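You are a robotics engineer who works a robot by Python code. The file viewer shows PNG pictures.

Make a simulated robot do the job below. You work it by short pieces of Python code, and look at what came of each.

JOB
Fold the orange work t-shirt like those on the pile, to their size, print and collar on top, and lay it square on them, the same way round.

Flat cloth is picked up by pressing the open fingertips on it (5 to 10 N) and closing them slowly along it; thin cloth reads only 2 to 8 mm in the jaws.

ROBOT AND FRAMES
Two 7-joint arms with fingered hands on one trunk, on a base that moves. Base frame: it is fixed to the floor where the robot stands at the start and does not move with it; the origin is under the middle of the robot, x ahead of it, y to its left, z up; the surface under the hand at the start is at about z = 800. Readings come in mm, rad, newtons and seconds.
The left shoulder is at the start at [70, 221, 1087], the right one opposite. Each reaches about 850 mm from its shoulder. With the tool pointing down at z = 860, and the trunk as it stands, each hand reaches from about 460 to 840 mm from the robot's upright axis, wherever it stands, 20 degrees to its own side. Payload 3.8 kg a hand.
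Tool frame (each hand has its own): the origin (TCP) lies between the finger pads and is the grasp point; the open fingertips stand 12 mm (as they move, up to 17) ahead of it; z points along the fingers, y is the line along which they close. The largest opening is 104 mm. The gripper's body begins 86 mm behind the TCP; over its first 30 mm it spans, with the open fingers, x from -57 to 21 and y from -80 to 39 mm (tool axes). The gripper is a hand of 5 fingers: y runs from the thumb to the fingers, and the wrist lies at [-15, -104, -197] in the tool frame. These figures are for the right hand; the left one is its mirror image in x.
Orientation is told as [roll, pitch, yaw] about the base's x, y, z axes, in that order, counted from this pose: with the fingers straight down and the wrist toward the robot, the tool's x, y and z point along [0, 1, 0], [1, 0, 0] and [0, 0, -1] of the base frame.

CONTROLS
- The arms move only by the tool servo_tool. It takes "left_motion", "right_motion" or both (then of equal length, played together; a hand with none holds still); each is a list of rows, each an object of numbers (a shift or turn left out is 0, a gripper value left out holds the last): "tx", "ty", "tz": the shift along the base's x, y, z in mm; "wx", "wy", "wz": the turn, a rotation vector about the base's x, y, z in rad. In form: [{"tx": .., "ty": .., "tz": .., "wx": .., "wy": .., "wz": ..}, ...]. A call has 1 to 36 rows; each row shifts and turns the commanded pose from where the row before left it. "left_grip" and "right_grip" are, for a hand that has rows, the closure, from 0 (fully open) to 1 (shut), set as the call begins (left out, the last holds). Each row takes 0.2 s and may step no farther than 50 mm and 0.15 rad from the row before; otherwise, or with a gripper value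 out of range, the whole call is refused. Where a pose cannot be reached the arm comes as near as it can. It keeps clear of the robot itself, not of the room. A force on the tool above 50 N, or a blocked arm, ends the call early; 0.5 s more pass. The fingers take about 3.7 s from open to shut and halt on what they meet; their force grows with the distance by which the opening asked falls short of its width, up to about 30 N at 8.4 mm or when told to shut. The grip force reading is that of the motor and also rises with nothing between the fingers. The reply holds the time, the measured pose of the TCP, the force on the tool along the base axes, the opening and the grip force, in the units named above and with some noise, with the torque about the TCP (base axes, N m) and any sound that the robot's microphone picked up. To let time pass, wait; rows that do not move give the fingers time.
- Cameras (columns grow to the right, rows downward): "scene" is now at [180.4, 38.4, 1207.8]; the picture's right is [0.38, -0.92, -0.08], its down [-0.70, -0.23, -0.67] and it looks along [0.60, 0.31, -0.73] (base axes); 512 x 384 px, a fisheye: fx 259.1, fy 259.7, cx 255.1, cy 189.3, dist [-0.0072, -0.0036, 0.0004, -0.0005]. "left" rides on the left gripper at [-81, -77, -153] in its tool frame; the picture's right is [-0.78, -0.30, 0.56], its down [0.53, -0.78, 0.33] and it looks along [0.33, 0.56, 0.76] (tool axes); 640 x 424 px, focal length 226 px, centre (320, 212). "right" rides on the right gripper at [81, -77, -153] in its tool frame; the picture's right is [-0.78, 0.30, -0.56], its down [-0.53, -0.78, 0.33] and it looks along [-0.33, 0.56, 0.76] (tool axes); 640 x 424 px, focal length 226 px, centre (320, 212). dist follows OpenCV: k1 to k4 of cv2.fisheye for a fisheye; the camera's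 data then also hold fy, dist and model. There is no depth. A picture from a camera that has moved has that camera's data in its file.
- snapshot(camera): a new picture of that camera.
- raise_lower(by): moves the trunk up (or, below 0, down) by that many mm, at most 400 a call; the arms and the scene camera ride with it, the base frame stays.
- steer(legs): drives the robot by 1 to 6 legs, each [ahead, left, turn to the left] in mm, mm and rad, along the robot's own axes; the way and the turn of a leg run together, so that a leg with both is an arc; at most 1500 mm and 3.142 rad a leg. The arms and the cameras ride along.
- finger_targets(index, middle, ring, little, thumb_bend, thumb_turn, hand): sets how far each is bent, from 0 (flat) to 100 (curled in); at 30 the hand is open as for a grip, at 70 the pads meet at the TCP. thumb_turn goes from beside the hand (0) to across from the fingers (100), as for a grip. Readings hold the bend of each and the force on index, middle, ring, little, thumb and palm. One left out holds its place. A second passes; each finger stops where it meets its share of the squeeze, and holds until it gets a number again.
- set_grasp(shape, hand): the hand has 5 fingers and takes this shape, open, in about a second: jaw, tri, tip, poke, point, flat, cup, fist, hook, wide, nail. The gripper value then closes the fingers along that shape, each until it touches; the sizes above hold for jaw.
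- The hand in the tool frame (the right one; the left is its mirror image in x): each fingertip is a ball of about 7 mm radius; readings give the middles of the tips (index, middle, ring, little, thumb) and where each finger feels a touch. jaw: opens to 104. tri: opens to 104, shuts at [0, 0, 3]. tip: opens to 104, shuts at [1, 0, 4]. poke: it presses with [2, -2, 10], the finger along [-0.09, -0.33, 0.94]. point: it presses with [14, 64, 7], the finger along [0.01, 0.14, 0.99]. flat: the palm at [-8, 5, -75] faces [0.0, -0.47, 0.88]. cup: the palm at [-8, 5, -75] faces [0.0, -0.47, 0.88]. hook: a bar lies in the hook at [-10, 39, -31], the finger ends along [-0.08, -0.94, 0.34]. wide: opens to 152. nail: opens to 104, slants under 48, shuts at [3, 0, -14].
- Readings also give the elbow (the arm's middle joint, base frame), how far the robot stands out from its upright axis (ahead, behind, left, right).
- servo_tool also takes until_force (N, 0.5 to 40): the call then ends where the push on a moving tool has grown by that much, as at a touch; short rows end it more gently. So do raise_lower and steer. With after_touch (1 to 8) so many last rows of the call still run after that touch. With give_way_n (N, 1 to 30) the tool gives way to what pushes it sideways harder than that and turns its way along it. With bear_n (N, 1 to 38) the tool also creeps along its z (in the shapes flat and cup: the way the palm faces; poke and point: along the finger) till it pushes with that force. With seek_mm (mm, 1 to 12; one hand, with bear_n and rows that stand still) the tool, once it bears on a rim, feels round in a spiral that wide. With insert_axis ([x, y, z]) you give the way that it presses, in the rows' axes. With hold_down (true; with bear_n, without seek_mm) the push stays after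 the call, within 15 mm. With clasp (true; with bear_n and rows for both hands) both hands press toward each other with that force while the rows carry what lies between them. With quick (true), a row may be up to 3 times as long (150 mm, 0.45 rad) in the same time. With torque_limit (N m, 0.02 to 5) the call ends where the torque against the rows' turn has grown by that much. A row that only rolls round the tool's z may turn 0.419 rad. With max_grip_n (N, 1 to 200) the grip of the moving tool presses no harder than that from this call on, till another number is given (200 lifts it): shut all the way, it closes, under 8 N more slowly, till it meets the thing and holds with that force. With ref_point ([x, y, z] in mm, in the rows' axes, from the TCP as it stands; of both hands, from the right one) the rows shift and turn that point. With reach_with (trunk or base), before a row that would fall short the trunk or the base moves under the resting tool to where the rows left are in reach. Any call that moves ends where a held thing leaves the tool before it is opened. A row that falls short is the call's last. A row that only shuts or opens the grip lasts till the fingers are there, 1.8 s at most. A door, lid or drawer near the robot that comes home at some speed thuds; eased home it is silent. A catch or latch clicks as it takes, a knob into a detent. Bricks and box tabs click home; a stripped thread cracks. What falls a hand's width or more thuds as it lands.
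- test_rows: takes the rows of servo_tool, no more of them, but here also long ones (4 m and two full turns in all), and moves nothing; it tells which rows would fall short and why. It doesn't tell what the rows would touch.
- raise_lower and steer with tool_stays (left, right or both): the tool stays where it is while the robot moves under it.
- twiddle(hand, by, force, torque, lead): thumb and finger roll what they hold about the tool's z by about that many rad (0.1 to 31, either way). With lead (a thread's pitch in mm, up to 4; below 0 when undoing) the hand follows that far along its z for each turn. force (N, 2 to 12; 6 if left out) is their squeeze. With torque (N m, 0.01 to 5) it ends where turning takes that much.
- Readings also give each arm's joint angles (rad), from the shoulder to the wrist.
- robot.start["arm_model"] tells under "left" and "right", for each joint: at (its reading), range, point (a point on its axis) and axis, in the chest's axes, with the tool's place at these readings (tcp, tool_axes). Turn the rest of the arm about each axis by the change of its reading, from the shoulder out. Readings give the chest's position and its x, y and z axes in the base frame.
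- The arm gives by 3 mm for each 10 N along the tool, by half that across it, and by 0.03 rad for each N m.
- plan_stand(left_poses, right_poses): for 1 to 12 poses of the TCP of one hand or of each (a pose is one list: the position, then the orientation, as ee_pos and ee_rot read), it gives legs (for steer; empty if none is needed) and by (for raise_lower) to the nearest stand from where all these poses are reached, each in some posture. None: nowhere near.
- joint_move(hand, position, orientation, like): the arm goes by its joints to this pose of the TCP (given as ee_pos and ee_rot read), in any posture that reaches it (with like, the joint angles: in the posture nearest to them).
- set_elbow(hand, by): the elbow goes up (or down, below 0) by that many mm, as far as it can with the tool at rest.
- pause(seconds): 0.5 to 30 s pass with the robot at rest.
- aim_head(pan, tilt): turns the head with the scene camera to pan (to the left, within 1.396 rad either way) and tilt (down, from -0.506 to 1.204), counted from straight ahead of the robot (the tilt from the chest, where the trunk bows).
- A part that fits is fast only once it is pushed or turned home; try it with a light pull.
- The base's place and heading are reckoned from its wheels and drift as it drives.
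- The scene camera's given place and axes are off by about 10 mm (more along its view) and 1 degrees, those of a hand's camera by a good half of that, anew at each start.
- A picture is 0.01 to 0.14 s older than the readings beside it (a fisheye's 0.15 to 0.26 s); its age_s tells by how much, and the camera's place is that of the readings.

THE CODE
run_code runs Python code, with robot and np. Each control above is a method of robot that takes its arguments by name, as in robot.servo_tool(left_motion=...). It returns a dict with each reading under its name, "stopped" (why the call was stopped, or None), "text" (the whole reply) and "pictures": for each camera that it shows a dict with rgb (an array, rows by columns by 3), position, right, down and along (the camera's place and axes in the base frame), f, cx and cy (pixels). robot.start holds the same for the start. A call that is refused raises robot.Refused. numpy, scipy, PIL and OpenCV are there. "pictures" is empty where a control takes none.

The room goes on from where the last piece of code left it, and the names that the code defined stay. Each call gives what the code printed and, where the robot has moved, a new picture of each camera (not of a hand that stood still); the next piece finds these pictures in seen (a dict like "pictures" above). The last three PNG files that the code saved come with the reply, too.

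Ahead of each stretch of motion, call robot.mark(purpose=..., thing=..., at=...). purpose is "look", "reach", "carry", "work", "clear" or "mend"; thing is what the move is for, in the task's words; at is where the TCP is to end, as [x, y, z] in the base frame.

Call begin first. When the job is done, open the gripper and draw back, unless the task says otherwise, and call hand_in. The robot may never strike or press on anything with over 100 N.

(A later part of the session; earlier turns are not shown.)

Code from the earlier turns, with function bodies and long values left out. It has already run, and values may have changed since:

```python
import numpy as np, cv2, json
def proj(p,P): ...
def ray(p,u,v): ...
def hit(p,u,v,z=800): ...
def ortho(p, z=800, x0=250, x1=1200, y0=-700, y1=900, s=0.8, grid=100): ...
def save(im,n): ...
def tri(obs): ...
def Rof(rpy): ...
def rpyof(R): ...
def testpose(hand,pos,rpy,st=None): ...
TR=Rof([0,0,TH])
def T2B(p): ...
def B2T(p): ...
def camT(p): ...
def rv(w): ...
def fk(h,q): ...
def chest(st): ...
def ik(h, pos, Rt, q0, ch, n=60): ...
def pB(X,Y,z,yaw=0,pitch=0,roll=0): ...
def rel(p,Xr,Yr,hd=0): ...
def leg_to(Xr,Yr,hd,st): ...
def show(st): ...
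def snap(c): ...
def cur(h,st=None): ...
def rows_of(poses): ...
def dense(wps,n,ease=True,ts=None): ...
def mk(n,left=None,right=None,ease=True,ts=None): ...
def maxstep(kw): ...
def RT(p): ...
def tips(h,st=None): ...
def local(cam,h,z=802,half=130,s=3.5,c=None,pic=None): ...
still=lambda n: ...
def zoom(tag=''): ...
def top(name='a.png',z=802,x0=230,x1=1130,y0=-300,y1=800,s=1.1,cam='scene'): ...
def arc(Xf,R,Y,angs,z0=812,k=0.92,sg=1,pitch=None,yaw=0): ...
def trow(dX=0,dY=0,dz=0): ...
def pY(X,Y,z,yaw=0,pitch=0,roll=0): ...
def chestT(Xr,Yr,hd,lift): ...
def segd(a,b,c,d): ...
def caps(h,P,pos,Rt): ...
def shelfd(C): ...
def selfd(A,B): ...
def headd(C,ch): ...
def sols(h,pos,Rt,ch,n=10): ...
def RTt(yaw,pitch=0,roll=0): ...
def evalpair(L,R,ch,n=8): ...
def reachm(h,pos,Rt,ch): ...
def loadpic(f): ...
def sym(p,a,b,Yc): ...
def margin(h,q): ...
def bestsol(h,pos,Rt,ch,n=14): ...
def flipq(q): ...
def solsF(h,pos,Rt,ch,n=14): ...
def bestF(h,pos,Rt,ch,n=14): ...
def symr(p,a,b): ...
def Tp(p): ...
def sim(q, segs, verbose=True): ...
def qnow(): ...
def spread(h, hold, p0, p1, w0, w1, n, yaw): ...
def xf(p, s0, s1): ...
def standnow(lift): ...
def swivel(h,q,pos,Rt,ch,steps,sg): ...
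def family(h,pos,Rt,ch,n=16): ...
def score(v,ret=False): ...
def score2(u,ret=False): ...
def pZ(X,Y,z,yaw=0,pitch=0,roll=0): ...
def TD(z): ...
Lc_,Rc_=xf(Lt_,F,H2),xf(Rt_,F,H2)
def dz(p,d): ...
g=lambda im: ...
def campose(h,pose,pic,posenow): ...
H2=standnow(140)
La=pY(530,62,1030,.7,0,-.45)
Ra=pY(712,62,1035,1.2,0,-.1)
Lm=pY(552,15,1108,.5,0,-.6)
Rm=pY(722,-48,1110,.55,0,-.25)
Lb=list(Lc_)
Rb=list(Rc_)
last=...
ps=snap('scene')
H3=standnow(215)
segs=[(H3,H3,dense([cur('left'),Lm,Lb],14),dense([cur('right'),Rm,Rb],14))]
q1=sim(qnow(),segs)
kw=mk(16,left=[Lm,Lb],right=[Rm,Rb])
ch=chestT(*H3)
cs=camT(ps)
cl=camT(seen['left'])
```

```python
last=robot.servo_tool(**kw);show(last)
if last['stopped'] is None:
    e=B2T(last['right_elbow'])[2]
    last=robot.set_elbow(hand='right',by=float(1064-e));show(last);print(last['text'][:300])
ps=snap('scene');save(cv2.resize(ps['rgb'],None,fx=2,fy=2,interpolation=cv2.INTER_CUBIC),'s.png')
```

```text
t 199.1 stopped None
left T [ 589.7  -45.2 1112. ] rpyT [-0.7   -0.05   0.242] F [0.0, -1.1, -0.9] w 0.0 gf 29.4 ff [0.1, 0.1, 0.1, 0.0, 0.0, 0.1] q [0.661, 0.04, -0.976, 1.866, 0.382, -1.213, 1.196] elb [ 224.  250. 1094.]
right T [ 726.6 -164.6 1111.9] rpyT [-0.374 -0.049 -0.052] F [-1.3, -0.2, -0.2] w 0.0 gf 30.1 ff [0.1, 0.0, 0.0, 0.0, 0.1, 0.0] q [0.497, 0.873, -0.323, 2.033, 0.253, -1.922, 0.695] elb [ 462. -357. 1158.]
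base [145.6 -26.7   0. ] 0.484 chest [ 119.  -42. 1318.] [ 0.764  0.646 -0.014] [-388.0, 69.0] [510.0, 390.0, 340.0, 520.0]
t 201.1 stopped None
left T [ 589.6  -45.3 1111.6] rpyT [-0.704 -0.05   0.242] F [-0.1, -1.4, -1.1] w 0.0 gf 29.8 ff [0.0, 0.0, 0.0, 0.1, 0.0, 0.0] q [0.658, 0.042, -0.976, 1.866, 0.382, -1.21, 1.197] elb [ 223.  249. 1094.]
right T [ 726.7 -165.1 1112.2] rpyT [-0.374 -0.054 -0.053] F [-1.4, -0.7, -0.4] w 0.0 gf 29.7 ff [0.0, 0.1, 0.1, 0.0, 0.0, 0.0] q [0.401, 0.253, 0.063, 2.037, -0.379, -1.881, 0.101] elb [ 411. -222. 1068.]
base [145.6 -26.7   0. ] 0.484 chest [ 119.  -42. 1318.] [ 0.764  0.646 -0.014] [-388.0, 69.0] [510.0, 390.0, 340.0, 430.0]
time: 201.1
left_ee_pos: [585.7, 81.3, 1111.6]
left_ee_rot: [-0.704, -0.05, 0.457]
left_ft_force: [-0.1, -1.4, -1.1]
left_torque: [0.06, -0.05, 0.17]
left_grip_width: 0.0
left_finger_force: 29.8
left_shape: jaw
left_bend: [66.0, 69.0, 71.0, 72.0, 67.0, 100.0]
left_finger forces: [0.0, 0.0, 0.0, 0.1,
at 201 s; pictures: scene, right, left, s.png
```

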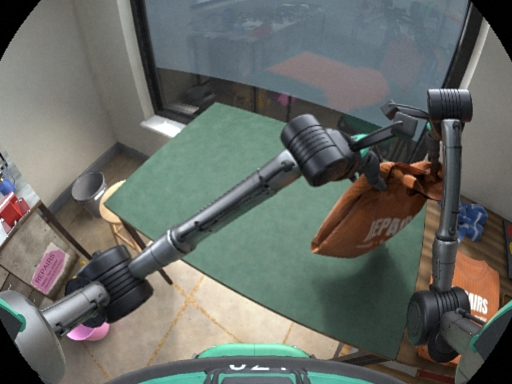

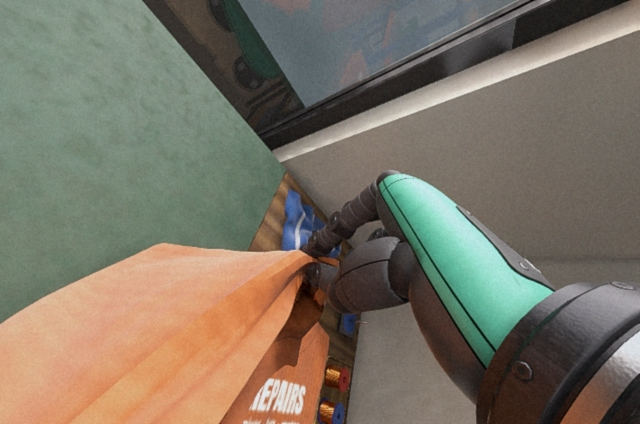

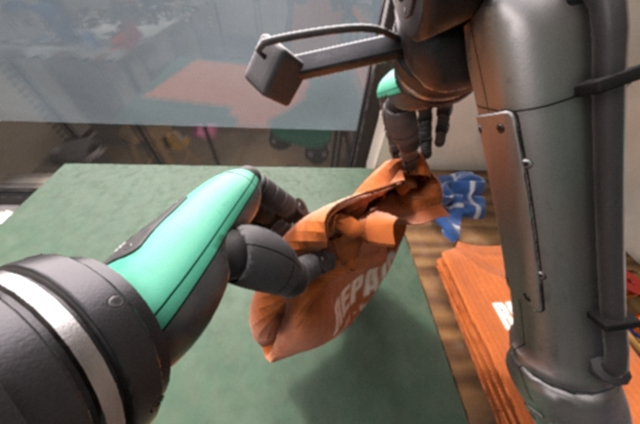

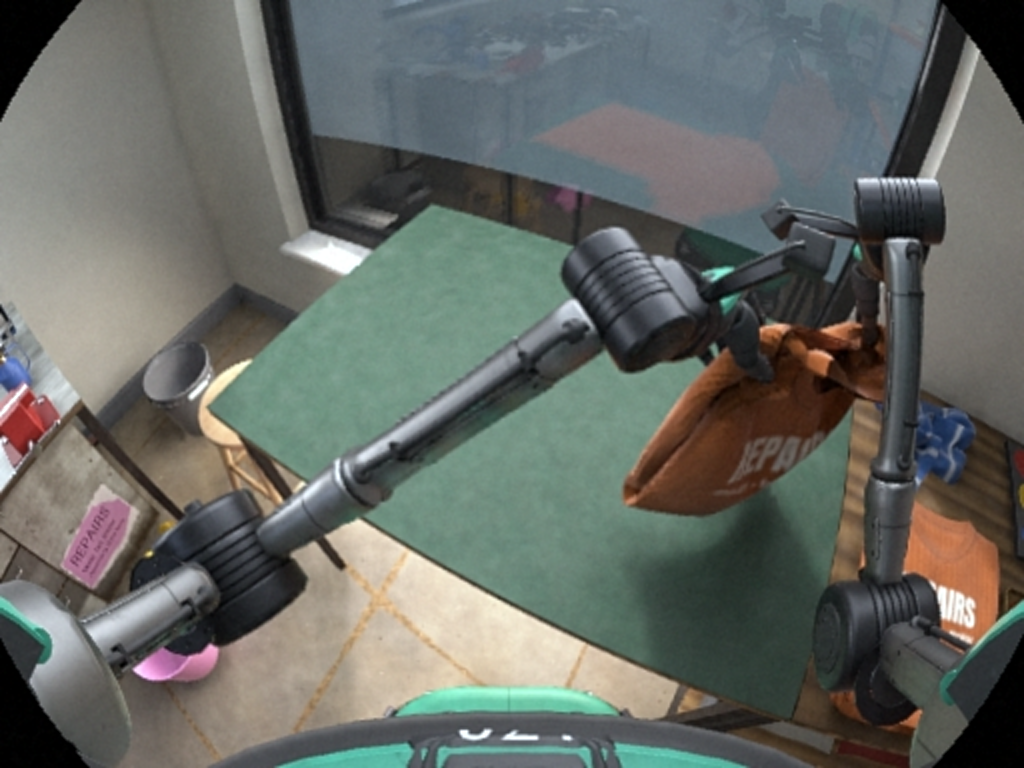

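```python
pl=snap('left');pr=snap('right');ps=snap('scene');cl,cr,cs=camT(pl),camT(pr),camT(ps)
save(g(cv2.resize(ps['rgb'][140:280,295:460],None,fx=7,fy=7,interpolation=cv2.INTER_CUBIC)),'a.png')
save(g(cv2.resize(pl['rgb'][140:380,230:480],None,fx=4.5,fy=4.5,interpolation=cv2.INTER_CUBIC)),'b.png')
save(g(cv2.resize(pr['rgb'][200:424,0:400],None,fx=3.2,fy=3.2,interpolation=cv2.INTER_CUBIC)),'c.png')
print(tri([(cs,313,250),(cl,270,361)]))
for z in (830,850,870,890): print(z,hit(cr,161,244,z).round(),proj(cs,hit(cr,161,244,z)).round(),proj(cl,hit(cr,161,244,z)).round())
print(cs['position'],cl['position'],cr['position'])
```

```text
(array([546.1,  19.7, 867.5]), [array([0.7, 0.6]), array([-1.5, -0.3])])
830 [ 747. -139.  830.] [381. 222.] [349. 253.]
850 [ 742. -133.  850.] [381. 218.] [348. 250.]
870 [ 737. -127.  870.] [382. 215.] [347. 248.]
890 [ 732. -122.  890.] [382. 211.] [346. 245.]
[ 225.08646297   14.17512572 1436.8       ] [ 497.95530794  -29.45575145 1277.3       ] [ 651.10504078  -28.3560553  1220.1       ]
at 202 s; pictures: a.png, b.png, c.png
```

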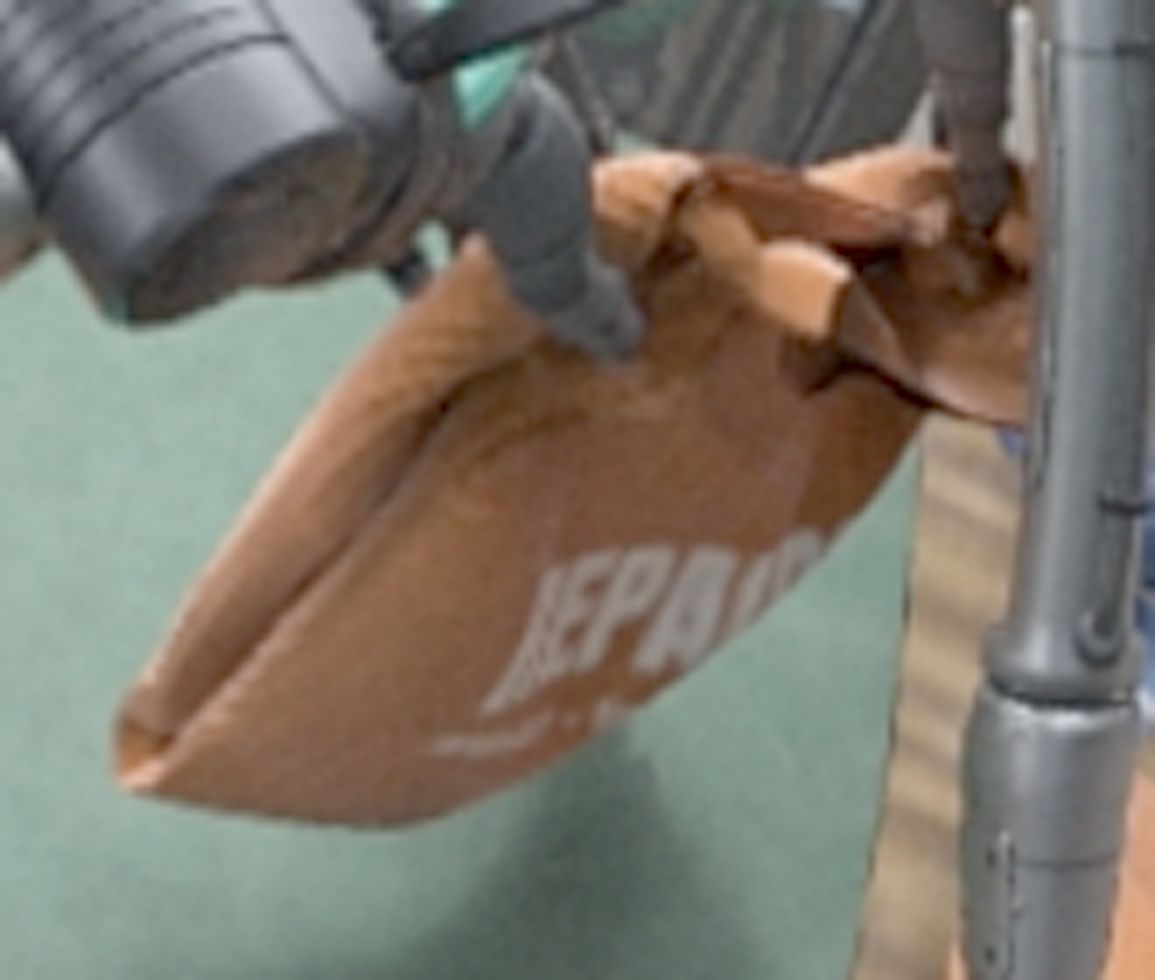

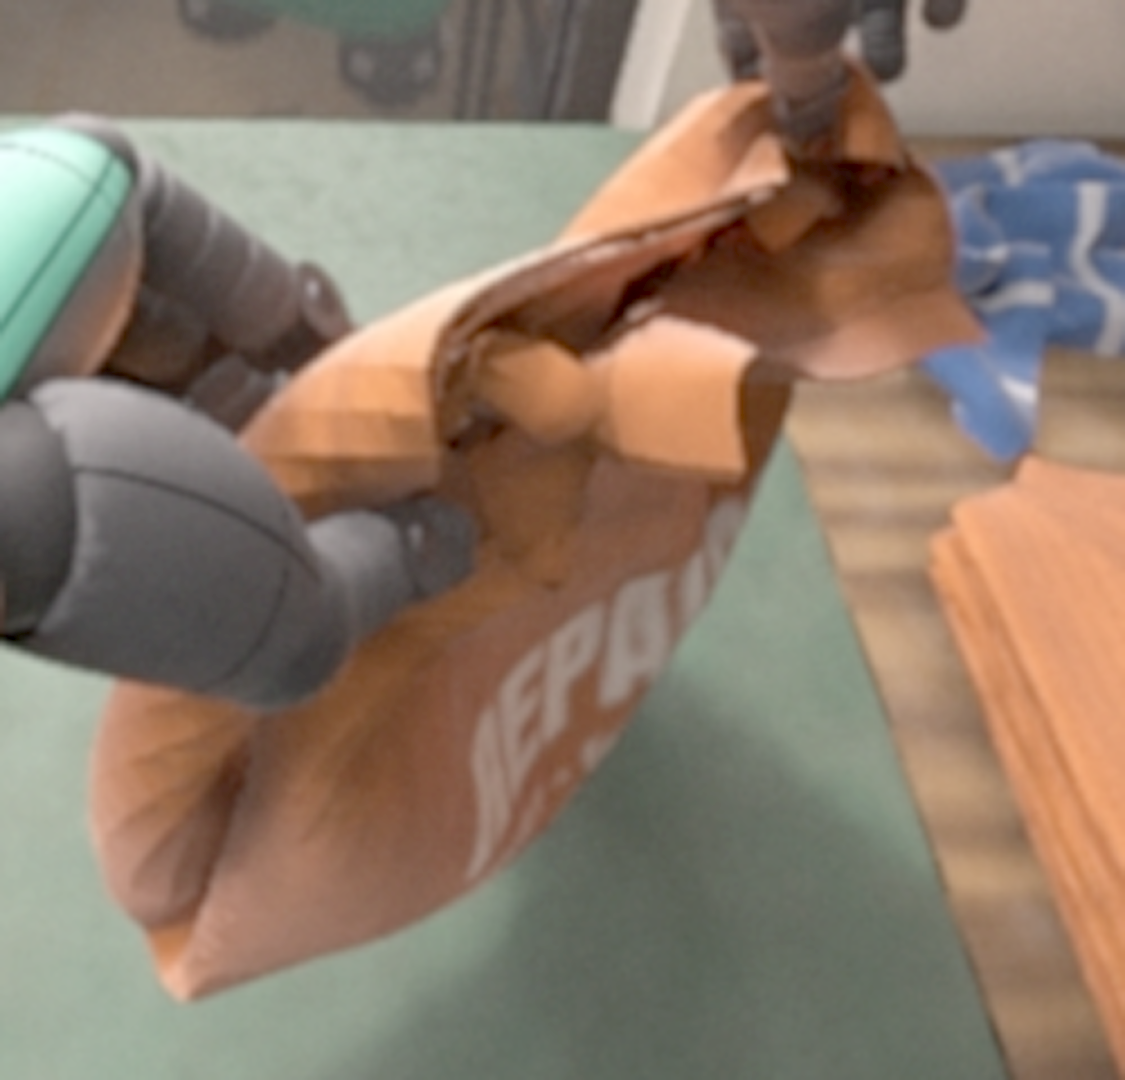

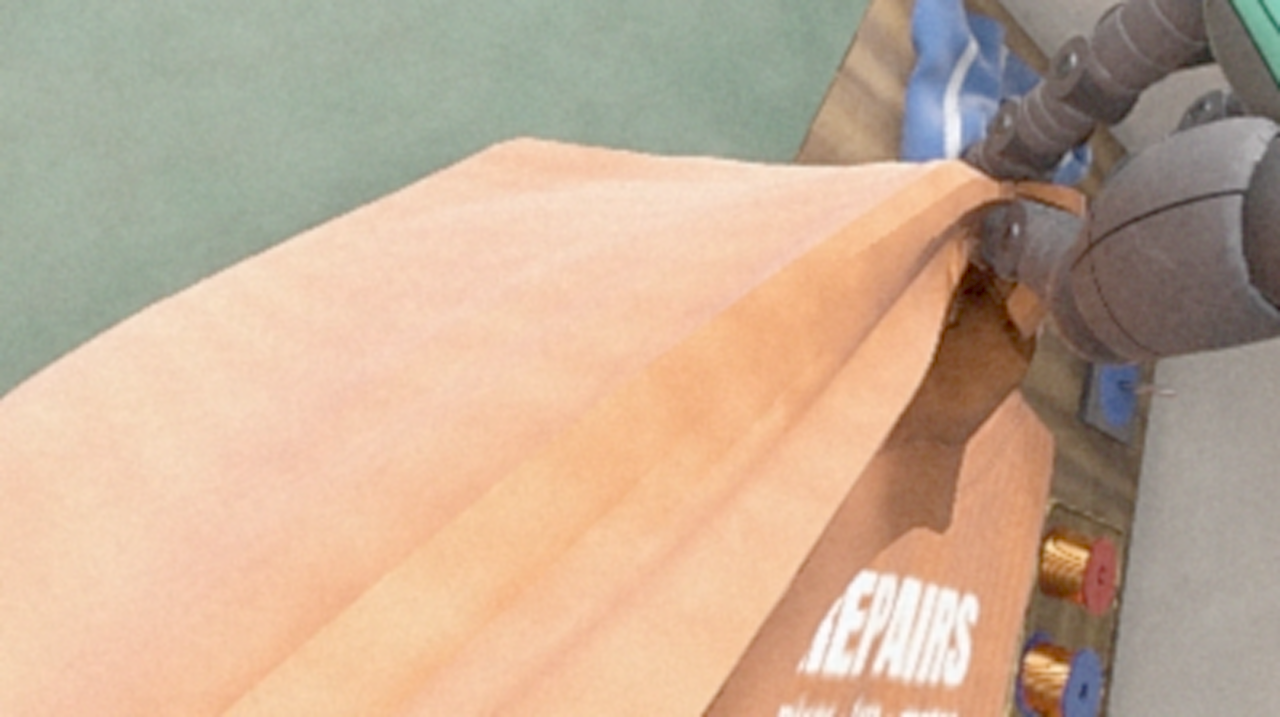

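```python
F=(170,-40,-0.36,215);F2=(170,-40,-0.36,70)
ch=chestT(*H3);pos,Rt=Tp(cur('right'))
sw=swivel('right',last['right_joint angles'],pos,Rt,ch,8,1)
for q,P,nv,ep in sw: print(q.round(2),P[3].round())
def lay(dY=-18,dl=14):
    TDL=lambda z:pY(452,-386+dY,z-dl,-.6,-.05,-.7);TDR=lambda z:pY(452,-568+dY,z,-.9,-.05,-.37)
    L1=pY(570-dl/2,-384+dY,1010,-.5,0,-.5);R1=pY(570,-567+dY,1020,-.7,0,-.25)
    L2=pY(712-dl,-383+dY,890,-.35,.1,-.25);R2=pY(712,-567+dY,895,-.35,.15,0)
    return TDL,TDR,L1,R1,L2,R2
TDL,TDR,L1,R1,L2,R2=lay()
def full(q,Lc,Rc):
    Lu=list(Lc);Lu[2]=1151;Ru=list(Rc);Ru[2]=1165
    q=sim(q,[(H3,H3,dense([Lc,Lu],4),dense([Rc,Ru],4))])
    La_,Ra_=xf(Lu,H3,F),xf(Ru,H3,F);print(B2T(La_[:3]).round(),B2T(Ra_[:3]).round())
    return sim(q,[(F,F,dense([La_,TDL(1120)],5),dense([Ra_,TDR(1120)],5)),(F,F,dense([TDL(1120),L1],8),dense([TDR(1120),R1],8)),(F,F2,dense([L1,L1],8),dense([R1,R1],8)),(F2,F2,dense([L1,L2],8),dense([R1,R2],8))])
for k in (None,2,4):
    print('---',k);q=qnow()
    if k is not None: q['right']=sw[k][0]
    full(q,cur('left'),cur('right'))
```

```text
[ 0.39  0.16  0.1   2.   -0.46 -1.83  0.03] [ 400. -200. 1067.]
[ 0.4   0.08  0.15  2.   -0.54 -1.8  -0.04] [ 392. -177. 1065.]
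[ 0.42 -0.01  0.19  2.   -0.61 -1.75 -0.11] [ 385. -154. 1066.]
[ 0.44 -0.1   0.24  2.   -0.68 -1.7  -0.18] [ 377. -130. 1070.]
[ 0.46 -0.19  0.3   2.   -0.75 -1.65 -0.24] [ 370. -107. 1076.]
[ 0.49 -0.27  0.35  2.   -0.82 -1.59 -0.3 ] [ 363.  -84. 1085.]
[ 0.52 -0.36  0.41  2.   -0.88 -1.53 -0.35] [ 357.  -63. 1096.]
[ 0.53 -0.37  0.42  2.   -0.89 -1.52 -0.36] [ 356.  -59. 1097.]
--- None
{'mg': 0.05, 'err': 0.37, 'shelf': 166.35, 'self': 36.07, 'head': 188.52, 'elz': 1070.54} 
   L [ 0.7   0.01 -0.94  1.86  0.44 -1.28  1.21] [ 238.  247. 1112.]  R [ 0.53  0.21  0.08  2.   -0.45 -1.96 -0.02] [ 434. -196. 1091.]
[ 451. -384. 1151.] [ 453. -566. 1165.]
{'mg': 0.05, 'err': 0.34, 'shelf': -2.44, 'self': 45.99, 'head': 188.52, 'elz': 1102.63} 
   L [ 0.66 -0.01 -0.99  1.76  0.38 -1.16  1.2 ] [ 425.   71. 1103.]  R [ 0.43  0.21  0.13  1.96 -0.41 -1.83  0.02] [ 213. -360. 1074.]
{'mg': 0.18, 'err': 0.32, 'shelf': 5.07, 'self': 39.41, 'head': 223.5, 'elz': 1102.63} 
   L [ 0.76 -0.03 -0.99  1.34  0.39 -1.05  1.08] [ 440.   57. 1123.]  R [ 0.53  0.13  0.1   1.5  -0.26 -1.45  0.07] [ 244. -349. 1087.]
{'mg': 0.14, 'err': 0.32, 'shelf': -3.84, 'self': 39.41, 'head': 190.94, 'elz': 1000.83} 
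   L [ 1.04 -0.09 -0.87  1.63  0.43 -1.47  1.13] [ 498.   20. 1001.]  R [ 0.86  0.18  0.1   1.75 -0.25 -1.87 -0.07] [ 317. -389.  970.]
{'mg': 0.14, 'err': 0.1, 'shelf': -0.55, 'self': 36.36, 'head': 187.19, 'elz': 974.39} 
   L [ 1.2  -0.21 -0.89  0.9   0.41 -1.24  0.96] [ 502.  -16. 1045.]  R [ 1.17  0.13  0.17  0.82  0.03 -1.37 -0.23] [ 367. -397. 1042.]
--- 2
{'mg': 0.14, 'err': 0.37, 'shelf': 166.4, 'self': 36.07, 'head': 188.52, 'elz': 1066.41} 
   L [ 0.7   0.01 -0.94  1.86  0.44 -1.28  1.21] [ 238.  247. 1112.]  R [ 0.55  0.02  0.18  2.   -0.63 -1.87 -0.18] [ 417. -145. 1089.]
[ 451. -384. 1151.] [ 453. -566. 1165.]
{'mg': 0.14, 'err': 0.34, 'shelf': 43.57, 'self': 39.65, 'head': 188.52, 'elz': 1102.63} 
   L [ 0.66 -0.01 -0.99  1.76  0.38 -1.16  1.2 ] [ 425.   71. 1103.]  R [ 0.46  0.02  0.23  1.96 -0.58 -1.75 -0.14] [ 241. -315. 1074.]
{'mg': 0.26, 'err': 0.32, 'shelf': 45.02, 'self': 29.15, 'head': 223.5, 'elz': 1102.63} 
   L [ 0.76 -0.03 -0.99  1.34  0.39 -1.05  1.08] [ 440.   57. 1123.]  R [ 0.55 -0.02  0.25  1.5  -0.41 -1.41 -0.06] [ 265. -314. 1089.]
{'mg': 0.19, 'err': 0.32, 'shelf': 39.25, 'self': 29.15, 'head': 190.94, 'elz': 971.89} 
   L [ 1.04 -0.09 -0.87  1.63  0.43 -1.47  1.13] [ 498.   20. 1001.]  R [ 0.89  0.02  0.21  1.75 -0.42 -1.82 -0.21] [ 339. -353.  972.]
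{'mg': 0.19, 'err': 0.1, 'shelf': 41.27, 'self': 36.36, 'head': 187.19, 'elz': 971.89} 
   L [ 1.2  -0.21 -0.89  0.9   0.41 -1.24  0.96] [ 502.  -16. 1045.]  R [ 1.19  0.06  0.34  0.82 -0.13 -1.37 -0.3 ] [ 376. -383. 1045.]
--- 4
{'mg': 0.22, 'err': 0.37, 'shelf': 166.4, 'self': 33.95, 'head': 188.52, 'elz': 1076.03} 
   L [ 0.7   0.01 -0.94  1.86  0.44 -1.28  1.21] [ 238.  247. 1112.]  R [ 0.59 -0.16  0.28  2.   -0.79 -1.77 -0.31] [ 401.  -99. 1098.]
[ 451. -384. 1151.] [ 453. -566. 1165.]
{'mg': 0.24, 'err': 0.34, 'shelf': 71.13, 'self': 25.67, 'head': 188.52, 'elz': 1102.63} 
   L [ 0.66 -0.01 -0.99  1.76  0.38 -1.16  1.2 ] [ 425.   71. 1103.]  R [ 0.51 -0.15  0.34  1.96 -0.73 -1.65 -0.26] [ 267. -276. 1083.]
{'mg': 0.24, 'err': 0.32, 'shelf': 71.13, 'self': 18.0, 'head': 223.5, 'elz': 1102.63} 
   L [ 0.76 -0.03 -0.99  1.34  0.39 -1.05  1.08] [ 440.   57. 1123.]  R [ 0.6  -0.15  0.38  1.5  -0.53 -1.35 -0.17] [ 284. -285. 1098.]
{'mg': 0.25, 'err': 0.32, 'shelf': 77.3, 'self': 18.6, 'head': 190.94, 'elz': 980.46} 
   L [ 1.04 -0.09 -0.87  1.63  0.43 -1.47  1.13] [ 498.   20. 1001.]  R [ 0.93 -0.12  0.32  1.75 -0.57 -1.76 -0.32] [ 358. -320.  980.]
{'mg': 0.2, 'err': 0.1, 'shelf': 60.13, 'self': 26.08, 'head': 187.19, 'elz': 980.46} 
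   L [ 1.2  -0.21 -0.89  0.9   0.41 -1.24  0.96] [ 502.  -16. 1045.]  R [ 1.22 -0.    0.48  0.82 -0.27 -1.36 -0.36] [ 384. -371. 1050.]
at 202 s; pictures: none, as the robot has not moved
```

```python
qa=np.array(last['right_joint angles']);qb=sw[4][0]+(qa-ik('right',pos,Rt,qa,ch)[0])
print(qb.round(2),[np.round(fk('right',qa+(qb-qa)*u)[0]-fk('right',qa)[0],1) for u in (.25,.5,.75,1)])
p=cur('right')
last=robot.joint_move(hand='right',position=p[:3],orientation=p[3:],like=[float(v) for v in qb]);show(last)
if last['stopped'] is None:
    Lu=list(Lb);Lu[2]=1151;Ru=list(Rb);Ru[2]=1165
    kw=mk(5,left=[Lu],right=[Ru]);print(robot.test_rows(**kw)['text'][:80])
    last=robot.servo_tool(**kw);show(last)
```

```text
[ 0.48 -0.18  0.3   2.04 -0.75 -1.66 -0.24] [array([ 4.2, -1.4,  5. ]), array([ 4.9, -3.2,  6.4]), array([ 2.5, -4.4,  4.1]), array([-2.7, -4. , -1.9])]
t 202.3 stopped None
left T [ 589.5  -44.9 1111.5] rpyT [-0.703 -0.049  0.242] F [0.1, -1.1, -0.7] w 0.0 gf 29.9 ff [0.1, 0.0, 0.1, 0.0, 0.0, 0.0] q [0.658, 0.042, -0.976, 1.868, 0.382, -1.21, 1.197] elb [ 223.  250. 1093.]
right T [ 727.2 -164.5 1111.8] rpyT [-0.374 -0.054 -0.051] F [-1.3, -0.4, -0.5] w 0.0 gf 30.0 ff [0.0, 0.1, 0.0, 0.0, 0.0, 0.1] q [0.401, 0.237, 0.07, 2.037, -0.391, -1.874, 0.087] elb [ 410. -218. 1066.]
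base [145.6 -26.7   0. ] 0.484 chest [ 119.  -42. 1318.] [ 0.764  0.646 -0.014] [-388.0, 69.0] [510.0, 390.0, 340.0, 430.0]
every row is in reach
left fingertips at the last pose, as now bent (base frame)
t 204.0 stopped None
left T [ 590.3  -44.3 1151.3] rpyT [-0.705 -0.051  0.242] F [-0.3, -1.0, -0.9] w 0.0 gf 30.3 ff [0.1, 0.1, 0.0, 0.1, 0.0, 0.1] q [0.78, 0.044, -0.981, 1.885, 0.459, -1.274, 1.265] elb [ 247.  263. 1118.]
right T [ 725.5 -166.4 1165.2] rpyT [-0.372 -0.052 -0.06 ] F [-1.6, -0.8, -0.4] w 0.0 gf 30.1 ff [0.0, 0.1, 0.0, 0.0, 0.1, 0.0] q [0.543, 0.262, 0.059, 2.039, -0.396, -2.002, 0.021] elb [ 442. -209. 1090.]
base [145.6 -26.7   0. ] 0.484 chest [ 119.  -42. 1318.] [ 0.764  0.646 -0.014] [-388.0, 69.0] [510.0, 390.0, 340.0, 440.0]
at 204 s; pictures: scene, right, left
```

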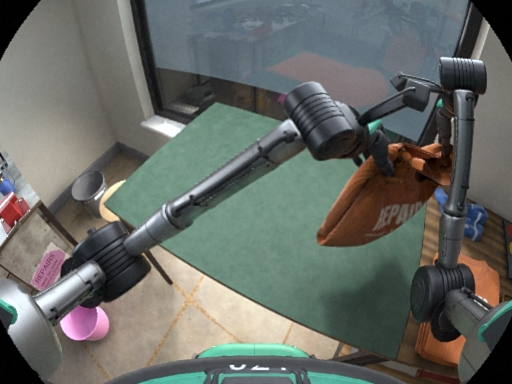

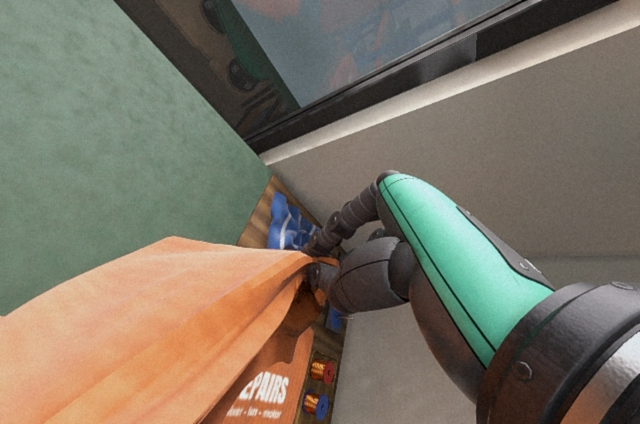

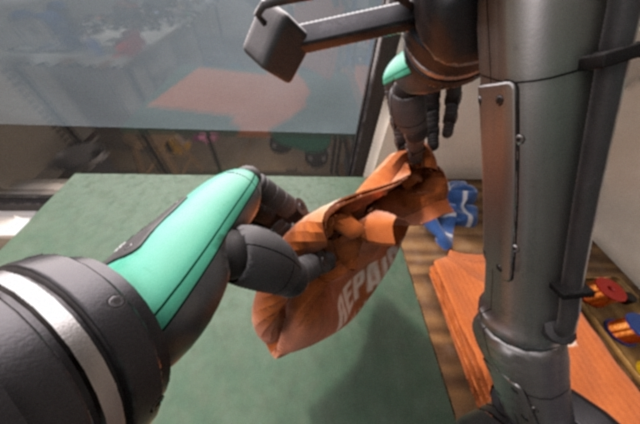

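```python
ch=chestT(*H3);pos,Rt=Tp(cur('right'))
q0,_,_,P0=ik('right',pos,Rt,np.array(last['right_joint angles'])+np.array([0,-.1,.05,0,-.1,.05,-.1]),ch)
sw=swivel('right',q0,pos,Rt,ch,5,1)
posl,Rl=Tp(cur('left'));ql,_,_,Pl=ik('left',posl,Rl,last['left_joint angles'],ch);CL=caps('left',Pl,posl,Rl)
for q,P in [(q0,P0)]+[(a[0],a[1]) for a in sw]:
    C=caps('right',P,pos,Rt)
    d=sorted((round(segd(a,b,c,d_)-r-s),k1,k2) for k1,(a,b,r) in C.items() for k2,(c,d_,s) in CL.items())[:3]
    print(q.round(2),P[3].round(),d)
def score(q,S,S2,Lc,Rc):
    La_,Ra_=xf(Lc,H3,S),xf(Rc,H3,S);q={h:np.array(v,float) for h,v in q.items()};w=dict(mg=9,err=0,shelf=1e9,self=1e9)
    for s0,s1,Ls,Rs in [(S,S,dense([La_,TDL(1120)],3),dense([Ra_,TDR(1120)],3)),(S,S,dense([TDL(1120),L1],4),dense([TDR(1120),R1],4)),(S,S2,dense([L1,L1],3),dense([R1,R1],3)),(S2,S2,dense([L1,L2],5),dense([R1,R2],5))]:
        n=len(Ls)
        for i in range(n):
            s=np.array(s0)+(np.array(s1)-np.array(s0))*i/max(n-1,1);c=chestT(*s);C={}
            for h,p in (('left',Ls[i]),('right',Rs[i])):
                ps_,R_=Tp(p);q[h],ep,er,P=ik(h,ps_,R_,q[h],c);C[h]=caps(h,P,ps_,R_);w['mg']=min(w['mg'],margin(h,q[h]));w['err']=max(w['err'],ep+300*er)
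            w['shelf']=min(w['shelf'],shelfd(C['right']));w['self']=min(w['self'],selfd(C['left'],C['right']))
    return {k:round(float(v),2) for k,v in w.items()},q['left'][3].round(2),q['right'][3].round(2)
for nm,qq in (('now',last['right_joint angles']),('bottom',sw[0][0])):
  for Yr in (-40,-10,15):
    for hd in (-.36,-.5):
        q=qnow();q['right']=qq
        print(nm,Yr,hd,score(q,(170,Yr,hd,215),(170,Yr,hd,50),cur('left'),cur('right')))
```

```text
[ 0.53  0.16  0.11  2.   -0.5  -1.94 -0.06] [ 429. -182. 1089.] [(47, 'cam', 'fi'), (57, 'fo', 'cam'), (59, 'cam', 'ha')]
[ 0.54  0.07  0.15  2.   -0.58 -1.91 -0.13] [ 422. -160. 1088.] [(47, 'cam', 'fi'), (52, 'fo', 'cam'), (59, 'cam', 'ha')]
[ 0.56 -0.01  0.2   2.   -0.66 -1.86 -0.2 ] [ 414. -137. 1090.] [(46, 'fo', 'cam'), (47, 'cam', 'fi'), (58, 'fo', 'ha')]
[ 0.58 -0.1   0.25  2.   -0.74 -1.81 -0.26] [ 407. -115. 1094.] [(40, 'fo', 'cam'), (47, 'cam', 'fi'), (50, 'fo', 'ha')]
[ 0.6  -0.18  0.3   2.   -0.81 -1.75 -0.32] [ 399.  -92. 1101.] [(34, 'fo', 'cam'), (42, 'fo', 'ha'), (47, 'cam', 'fi')]
[ 0.63 -0.27  0.35  2.   -0.88 -1.69 -0.38] [ 391.  -71. 1110.] [(27, 'fo', 'cam'), (34, 'fo', 'ha'), (47, 'cam', 'fi')]
now -40 -0.36 ({'mg': 0.03, 'err': 0.38, 'shelf': -10.93, 'self': 36.36}, np.float64(0.97), np.float64(0.89))
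now -40 -0.5 ({'mg': 0.03, 'err': 0.38, 'shelf': -21.47, 'self': 36.36}, np.float64(1.2), np.float64(0.51))
now -10 -0.36 ({'mg': 0.03, 'err': 0.38, 'shelf': 5.02, 'self': 36.36}, np.float64(0.73), np.float64(0.72))
now -10 -0.5 ({'mg': 0.03, 'err': 9.72, 'shelf': 1.56, 'self': 36.36}, np.float64(1.02), np.float64(0.08))
now 15 -0.36 ({'mg': 0.03, 'err': 6.97, 'shelf': 17.33, 'self': 32.91}, np.float64(0.5), np.float64(0.49))
now 15 -0.5 ({'mg': 0.03, 'err': 29.99, 'shelf': 13.52, 'self': 33.19}, np.float64(0.83), np.float64(0.42))
bottom -40 -0.36 ({'mg': 0.1, 'err': 0.39, 'shelf': 26.45, 'self': 32.35}, np.float64(0.97), np.float64(0.89))
bottom -40 -0.5 ({'mg': 0.1, 'err': 0.38, 'shelf': 2.58, 'self': 33.38}, np.float64(1.2), np.float64(0.51))
bottom -10 -0.36 ({'mg': 0.1, 'err': 0.38, 'shelf': 40.43, 'self': 28.05}, np.float64(0.73), np.float64(0.72))
bottom -10 -0.5 ({'mg': 0.04, 'err': 9.78, 'shelf': 25.32, 'self': 29.43}, np.float64(1.02), np.float64(0.08))
bottom 15 -0.36 ({'mg': 0.05, 'err': 6.97, 'shelf': 51.41, 'self': 24.46}, np.float64(0.5), np.float64(0.49))
bottom 15 -0.5 ({'mg': 0.1, 'err': 29.99, 'shelf': 41.23, 'self': 25.88}, np.float64(0.83), np.float64(0.42))
at 204 s; pictures: none, as the robot has not moved
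```

```python
p=cur('right')
qb=sw[2][0].copy();qb[3]=2.04
last=robot.joint_move(hand='right',position=p[:3],orientation=p[3:],like=[float(v) for v in qb]);show(last);print(last['text'][-500:])
```

```text
Traceback (most recent call last):
  File "code85", line 3, in <module>
    last=robot.joint_move(hand='right',position=p[:3],orientation=p[3:],like=[float(v) for v in qb]);show(last);print(last['text'][-500:])
Refused: it found no way there; nothing moved
at 205 s; pictures: scene
```

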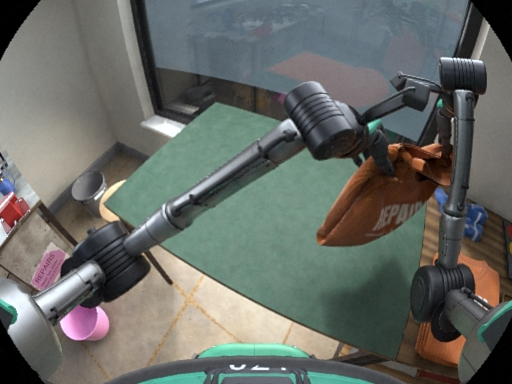

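```python
pos,Rt=Tp(cur('right'));q0,_,_,P0=ik('right',pos,Rt,last['right_joint angles'],ch);C=caps('right',P0,pos,Rt)
a,b,_=C['fo'];cm=CL['cam'][0];t=np.clip((cm-a)@(b-a)/((b-a)@(b-a)),0,1);d=a+t*(b-a)-cm;print(np.linalg.norm(d),d.round(),P0.round());d/=np.linalg.norm(d)
r=robot.test_rows(left_motion=[trow(*(d*8)) for _ in range(14)]);print(r['text'][:700])
print()
for nm,v in (('left',(0.465*-1,0.885,0)),):
    r=robot.test_rows(left_motion=[trow(*(np.array(v)*25)) for _ in range(20)],right_motion=[trow(*(np.array(v)*25)) for _ in range(20)]);print(r['text'][:900])
print(r.keys())
```

```text
130.28754459343548 [ 85. -97. -21.] [[ 218. -161. 1318.]
 [ 250. -222. 1318.]
 [ 299. -219. 1245.]
 [ 436. -203. 1092.]
 [ 510. -168. 1163.]
 [ 615. -102. 1349.]
 [ 649. -120. 1309.]]
every row is in reach
left fingertips at the last pose, as now bent (base frame): [[686.0, 13.0, 1134.0], [677.0, 27.0, 1121.0], [668.0, 38.0, 1118.0], [658.0, 54.0, 1115.0], [667.0, 8.0, 1132.0]]

right hand would fall short: row 8, 9, 10, 11, 12, 13, 14, 15, 16, 17, 18, 19, 20 (row 8: the arm would meet the robot's body; short by 6.0 mm and 0.0 rad; another posture of the arm reaches the last pose; with reach_with the robot looks for a place from which the rows are in reach)
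left fingertips at the last pose, as now bent (base frame): [[275.0, 461.0, 1153.0], [267.0, 474.0, 1139.0], [258.0, 486.0, 1136.0], [247.0, 501.0, 1133.0], [257.0, 456.0, 1151.0]]
right fingertips at the last pose, as now bent (base frame): [[425.0, 379.0, 1160.0], [431.0, 369.0, 1163.0], [426.0, 348.0, 1174.0], [429.0, 339.0, 1192.0], [413.0, 368.0, 1165.0]]
dict_keys(['stopped', 'text', 'right hand would fall short', 'left fingertips at the last pose, as now bent (base frame)', 'right fingertips at the last pose, as now bent (base frame)', 'pictures'])
at 205 s; pictures: scene
```

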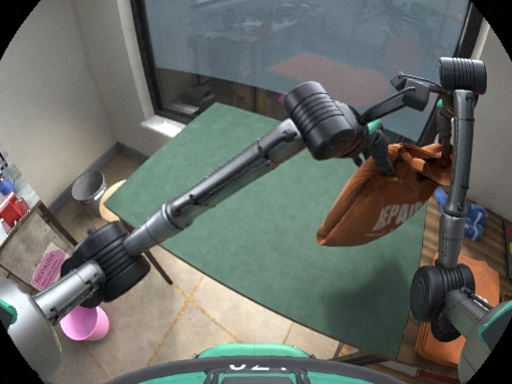

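```python
def probe(h,v,n=30,step=10):
    rows=[trow(*(np.array(v)*step)) for _ in range(n)]
    r=robot.test_rows(**{h+'_motion':rows});txt=r.get(h+' hand would fall short')
    if not txt: k=n;txt='ok'
    else:
        import re;k=int(re.search(r'row (\d+)',str(txt)).group(1));txt=re.search(r'\((.*?);',str(txt)).group(1)
    q=np.array(last[h+'_joint angles']);pos,Rt=Tp(cur(h))
    for i in range(1,k+1): q,ep,er,P=ik(h,pos+np.array(v)*step*i,Rt,q,ch)
    loc=lambda x:(ch[1].T@(x-ch[0])).round()
    print(np.round(v,2),k,txt,q.round(2),'el',loc(P[3]),'wr',loc(P[5]),round(ep,1))
fw=np.array([.885,.465,0]);lf=np.array([-.465,.885,0]);up=np.array([0,0,1.])
for v in (lf,lf*.8-up*.6,lf*.8+fw*.6,lf*.7-fw*.4-up*.6,-fw*.7-up*.7,lf*.6-up*.8+fw*.2): probe('right',v,36,12)
print((ch[1].T@(P0-ch[0]).T).T.round())
```

```text
[-0.46  0.88  0.  ] 11 row 11: the arm would meet the other arm [ 0.53 -0.17 -0.11  2.   -0.87 -1.98 -0.02] el [ 210. -167. -233.] wr [ 419. -153.   22.] 0.2
[-0.37  0.71 -0.6 ] 10 row 10: the arm would meet the other arm [ 0.37  0.11 -0.15  2.02 -0.56 -1.93  0.23] el [ 171. -249. -261.] wr [ 417. -189.  -50.] 0.2
[0.16 0.99 0.  ] 12 row 12: the arm would meet the other arm [ 0.75  0.04 -0.18  1.63 -0.56 -1.94  0.23] el [ 261. -229. -193.] wr [ 505. -170.   20.] 0.0
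[-0.68  0.43 -0.6 ] 11 row 11: the arm would meet the other arm [ 0.2   0.11 -0.13  2.22 -0.6  -1.96  0.19] el [ 128. -248. -279.] wr [ 364. -193.  -56.] 0.2
[-0.62 -0.33 -0.7 ] 36 ok [-1.04 -0.01  0.23  2.37 -0.5  -0.9   0.57] el [-198. -226. -172.] wr [ 109. -285. -273.] 0.0
[-0.1   0.62 -0.8 ] 10 row 10: the arm would meet the other arm [ 0.37  0.14 -0.11  1.91 -0.51 -1.82  0.26] el [ 171. -258. -259.] wr [ 440. -213.  -75.] 0.2
[[  40. -152.    0.]
 [  40. -221.    0.]
 [  82. -242.  -74.]
 [ 207. -292. -230.]
 [ 291. -294. -161.]
 [ 419. -285.   21.]
 [ 440. -317.  -18.]]
at 205 s; pictures: scene
```

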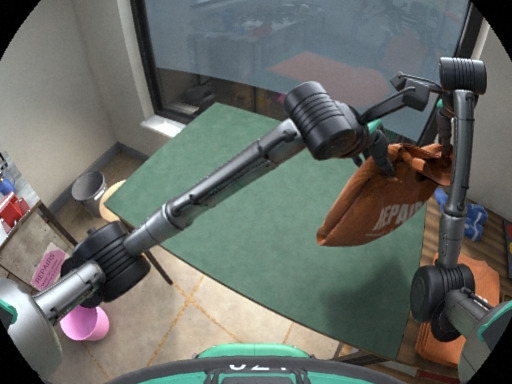

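```python
last=robot.set_elbow(hand='right',by=8);show(last);print(last['text'][-600:])
```

```text
t 205.7 stopped None
left T [ 589.8  -43.8 1150.9] rpyT [-0.705 -0.051  0.242] F [0.0, -1.0, -0.9] w 0.0 gf 30.2 ff [0.1, 0.0, 0.0, 0.0, 0.0, 0.0] q [0.78, 0.044, -0.981, 1.885, 0.459, -1.274, 1.264] elb [ 247.  263. 1118.]
right T [ 725.9 -165.7 1165.1] rpyT [-0.374 -0.049 -0.06 ] F [-1.7, -0.3, -0.7] w 0.0 gf 30.3 ff [0.0, 0.1, 0.1, 0.0, 0.1, 0.0] q [0.611, -0.138, 0.267, 2.033, -0.775, -1.801, -0.302] elb [ 408. -102. 1094.]
base [145.6 -26.7   0. ] 0.484 chest [ 119.  -42. 1318.] [ 0.764  0.646 -0.014] [-388.0, 69.0] [510.0, 390.0, 340.0, 430.0]
0.0, 68.0, 71.0, 72.0, 67.0, 100.0]
right_finger forces: [0.0, 0.1, 0.1, 0.0, 0.1, 0.0]
right_fingertips: [[5.0, 3.3, 4.4], [-4.9, 7.9, 5.3], [-28.2, -0.1, 0.4], [-43.1, 2.1, -11.5], [-4.3, -10.0, 2.1]]
right_joint angles: [0.611, -0.138, 0.267, 2.033, -0.775, -1.801, -0.302]
right_elbow: [420.1, -12.8, 1093.9]
trunk travel left (down, up): [-388.0, 69.0]
robot x, y, heading: [148.0, 4.9, 0.699]
stands out: [510.0, 390.0, 340.0, 430.0]
chest position: [125.2, -15.3, 1317.7]
chest axes: [[0.7636, 0.6455, -0.0141], [-0.6456, 0.7637, -0.0004], [0.0105, 0.0093, 0.9999]]
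head pan, tilt: [0.0, 0.85]
at 206 s; pictures: scene
```

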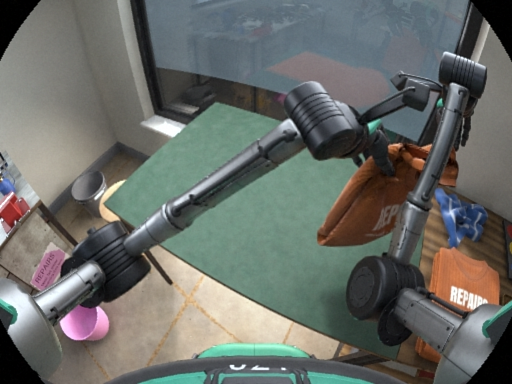

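```python
ps=top('a.png',z=800,x0=250,x1=1150,y0=-750,y1=750,s=0.85)
cs=camT(ps)
M=(125,-20,-0.1)
# sweep of the arms and the base along the drive
Lc,Rc=cur('left'),cur('right')
for s in [H3,(135,-23,.19,215),M+(215,),(148,-30,-.23,215),F]:
    c=chestT(*s);pos,Rt=Tp(xf(Rc,H3,s));q,_,_,P=ik('right',pos,Rt,last['right_joint angles'],c)
    whl=[np.array(s[:2])+330*np.array([np.cos(s[2]+a),np.sin(s[2]+a)]) for a in (-1.05,)]
    print(np.round(s,2),pos.round(),P[3].round(),round(shelfd(caps('right',P,pos,Rt))),np.round(whl))
print(full(qnow(),Lc,Rc))
print(leg_to(*M,last))
```

```text
[145.55 -26.72   0.48 215.  ] [ 726. -166. 1165.] [ 404. -104. 1097.] 166 [[ 424. -204.]]
[ 1.35e+02 -2.30e+01  1.90e-01  2.15e+02] [ 650. -324. 1165.] [ 359. -172. 1097.] 148 [[ 350. -273.]]
[ 1.25e+02 -2.00e+01 -1.00e-01  2.15e+02] [ 532. -456. 1165.] [ 298. -227. 1097.] 141 [[ 260. -321.]]
[148.   -30.    -0.23 215.  ] [ 495. -515. 1165.] [ 292. -257. 1097.] 110 [[ 243. -346.]]
[170.   -40.    -0.36 215.  ] [ 452. -566. 1165.] [ 284. -284. 1097.] 81 [[ 223. -366.]]
{'mg': 0.22, 'err': 0.39, 'shelf': 166.4, 'self': 37.31, 'head': 189.0, 'elz': 1097.31} 
   L [ 0.76  0.05 -0.98  1.86  0.47 -1.25  1.26] [ 242.  263. 1122.]  R [ 0.59 -0.14  0.27  2.   -0.78 -1.78 -0.29] [ 404. -104. 1097.]
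[ 452. -383. 1151.] [ 452. -566. 1165.]
{'mg': 0.22, 'err': 0.36, 'shelf': 68.44, 'self': 27.32, 'head': 189.19, 'elz': 1112.3} 
   L [ 0.72  0.03 -1.04  1.76  0.41 -1.14  1.26] [ 438.   76. 1112.]  R [ 0.51 -0.13  0.33  1.96 -0.71 -1.66 -0.25] [ 264. -280. 1082.]
{'mg': 0.25, 'err': 0.32, 'shelf': 68.44, 'self': 19.33, 'head': 223.5, 'elz': 1112.3} 
   L [ 0.8  -0.01 -1.05  1.34  0.43 -1.03  1.13] [ 450.   61. 1131.]  R [ 0.59 -0.13  0.37  1.5  -0.52 -1.36 -0.16] [ 282. -288. 1096.]
{'mg': 0.24, 'err': 0.32, 'shelf': 73.21, 'self': 19.81, 'head': 191.3, 'elz': 979.19} 
   L [ 1.08 -0.05 -0.92  1.63  0.48 -1.45  1.18] [ 509.   27. 1010.]  R [ 0.92 -0.1   0.31  1.75 -0.55 -1.77 -0.31] [ 356. -323.  979.]
{'mg': 0.22, 'err': 0.1, 'shelf': 59.07, 'self': 27.27, 'head': 187.49, 'elz': 979.19} 
   L [ 1.23 -0.18 -0.95  0.9   0.47 -1.23  0.98] [ 507.  -13. 1050.]  R [ 1.21  0.    0.47  0.82 -0.25 -1.36 -0.36] [ 383. -372. 1050.]
{'left': array([ 1.22647149, -0.18451136, -0.95363004,  0.90170566,  0.46783985,
       -1.23020625,  0.98425   ]), 'right': array([ 1.21172133,  0.00321346,  0.46817561,  0.81601985, -0.24996678,
       -1.35771775, -0.35554082])}
[-19.251880373486415, 10.711761558932642, -0.5843245020046974]
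at 206 s; pictures: a.png
```

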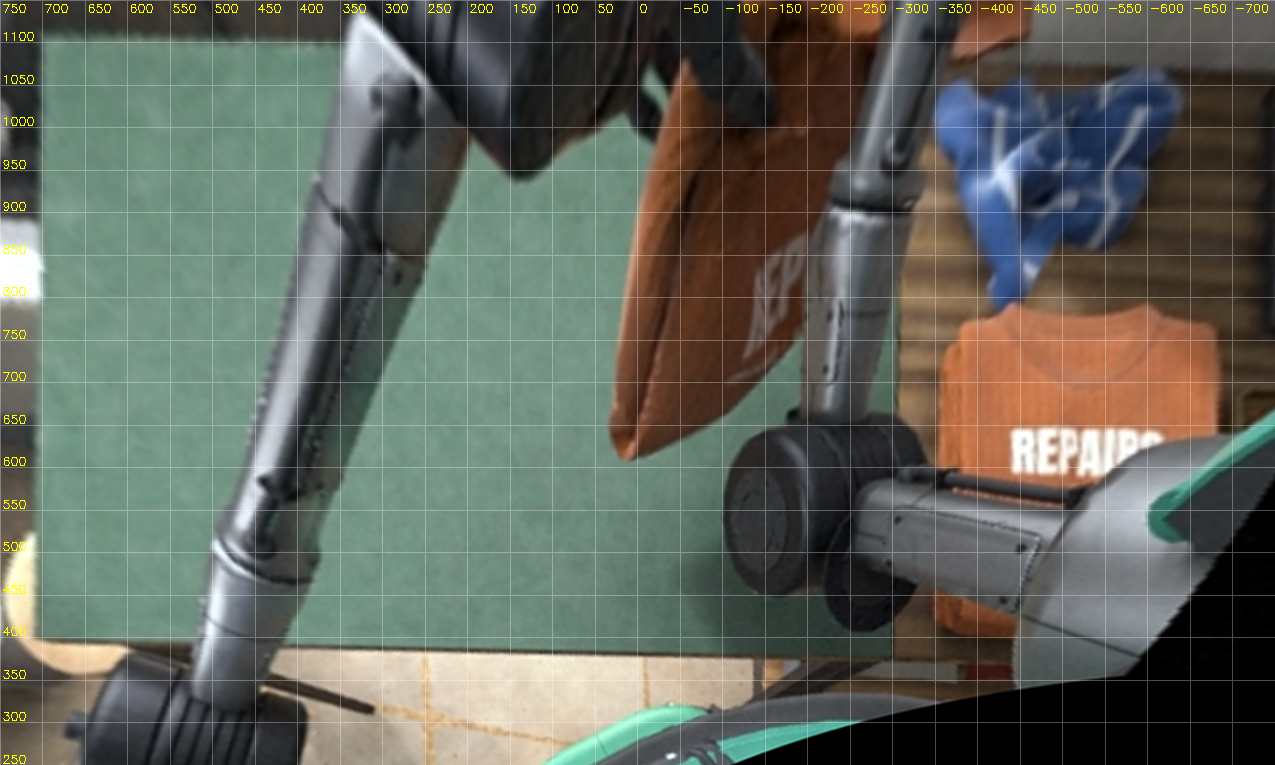

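```python
M=(115,-14,-0.1)
last=robot.steer(legs=[leg_to(*M,last)]);show(last)
last=robot.aim_head(pan=-0.45,tilt=0.9)
ps=top('a.png',z=800,x0=150,x1=1150,y0=-850,y1=350,s=1.0)
save(cv2.resize(ps['rgb'],None,fx=2,fy=2,interpolation=cv2.INTER_CUBIC),'s.png')
```

```text
t 208.9 stopped None
left T [ 480.4 -274.  1151.4] rpyT [-0.705 -0.049 -0.33 ] F [-0.8, -0.8, -0.9] w 0.0 gf 29.6 ff [0.1, 0.0, 0.0, 0.0, 0.1, 0.0] q [0.78, 0.044, -0.981, 1.887, 0.457, -1.276, 1.265] elb [ 358.  171. 1118.]
right T [ 527.8 -449.7 1164.9] rpyT [-0.37  -0.05  -0.634] F [-1.8, 0.2, -0.7] w 0.0 gf 30.7 ff [0.0, 0.0, 0.0, 0.0, 0.0, 0.0] q [0.609, -0.136, 0.265, 2.037, -0.771, -1.801, -0.3] elb [ 295. -224. 1093.]
base [112.5 -14.7   0. ] -0.088 chest [  86.  -16. 1318.] [ 0.992  0.127 -0.014] [-388.0, 69.0] [510.0, 360.0, 360.0, 440.0]
at 211 s; pictures: scene, right, left, a.png, s.png
```

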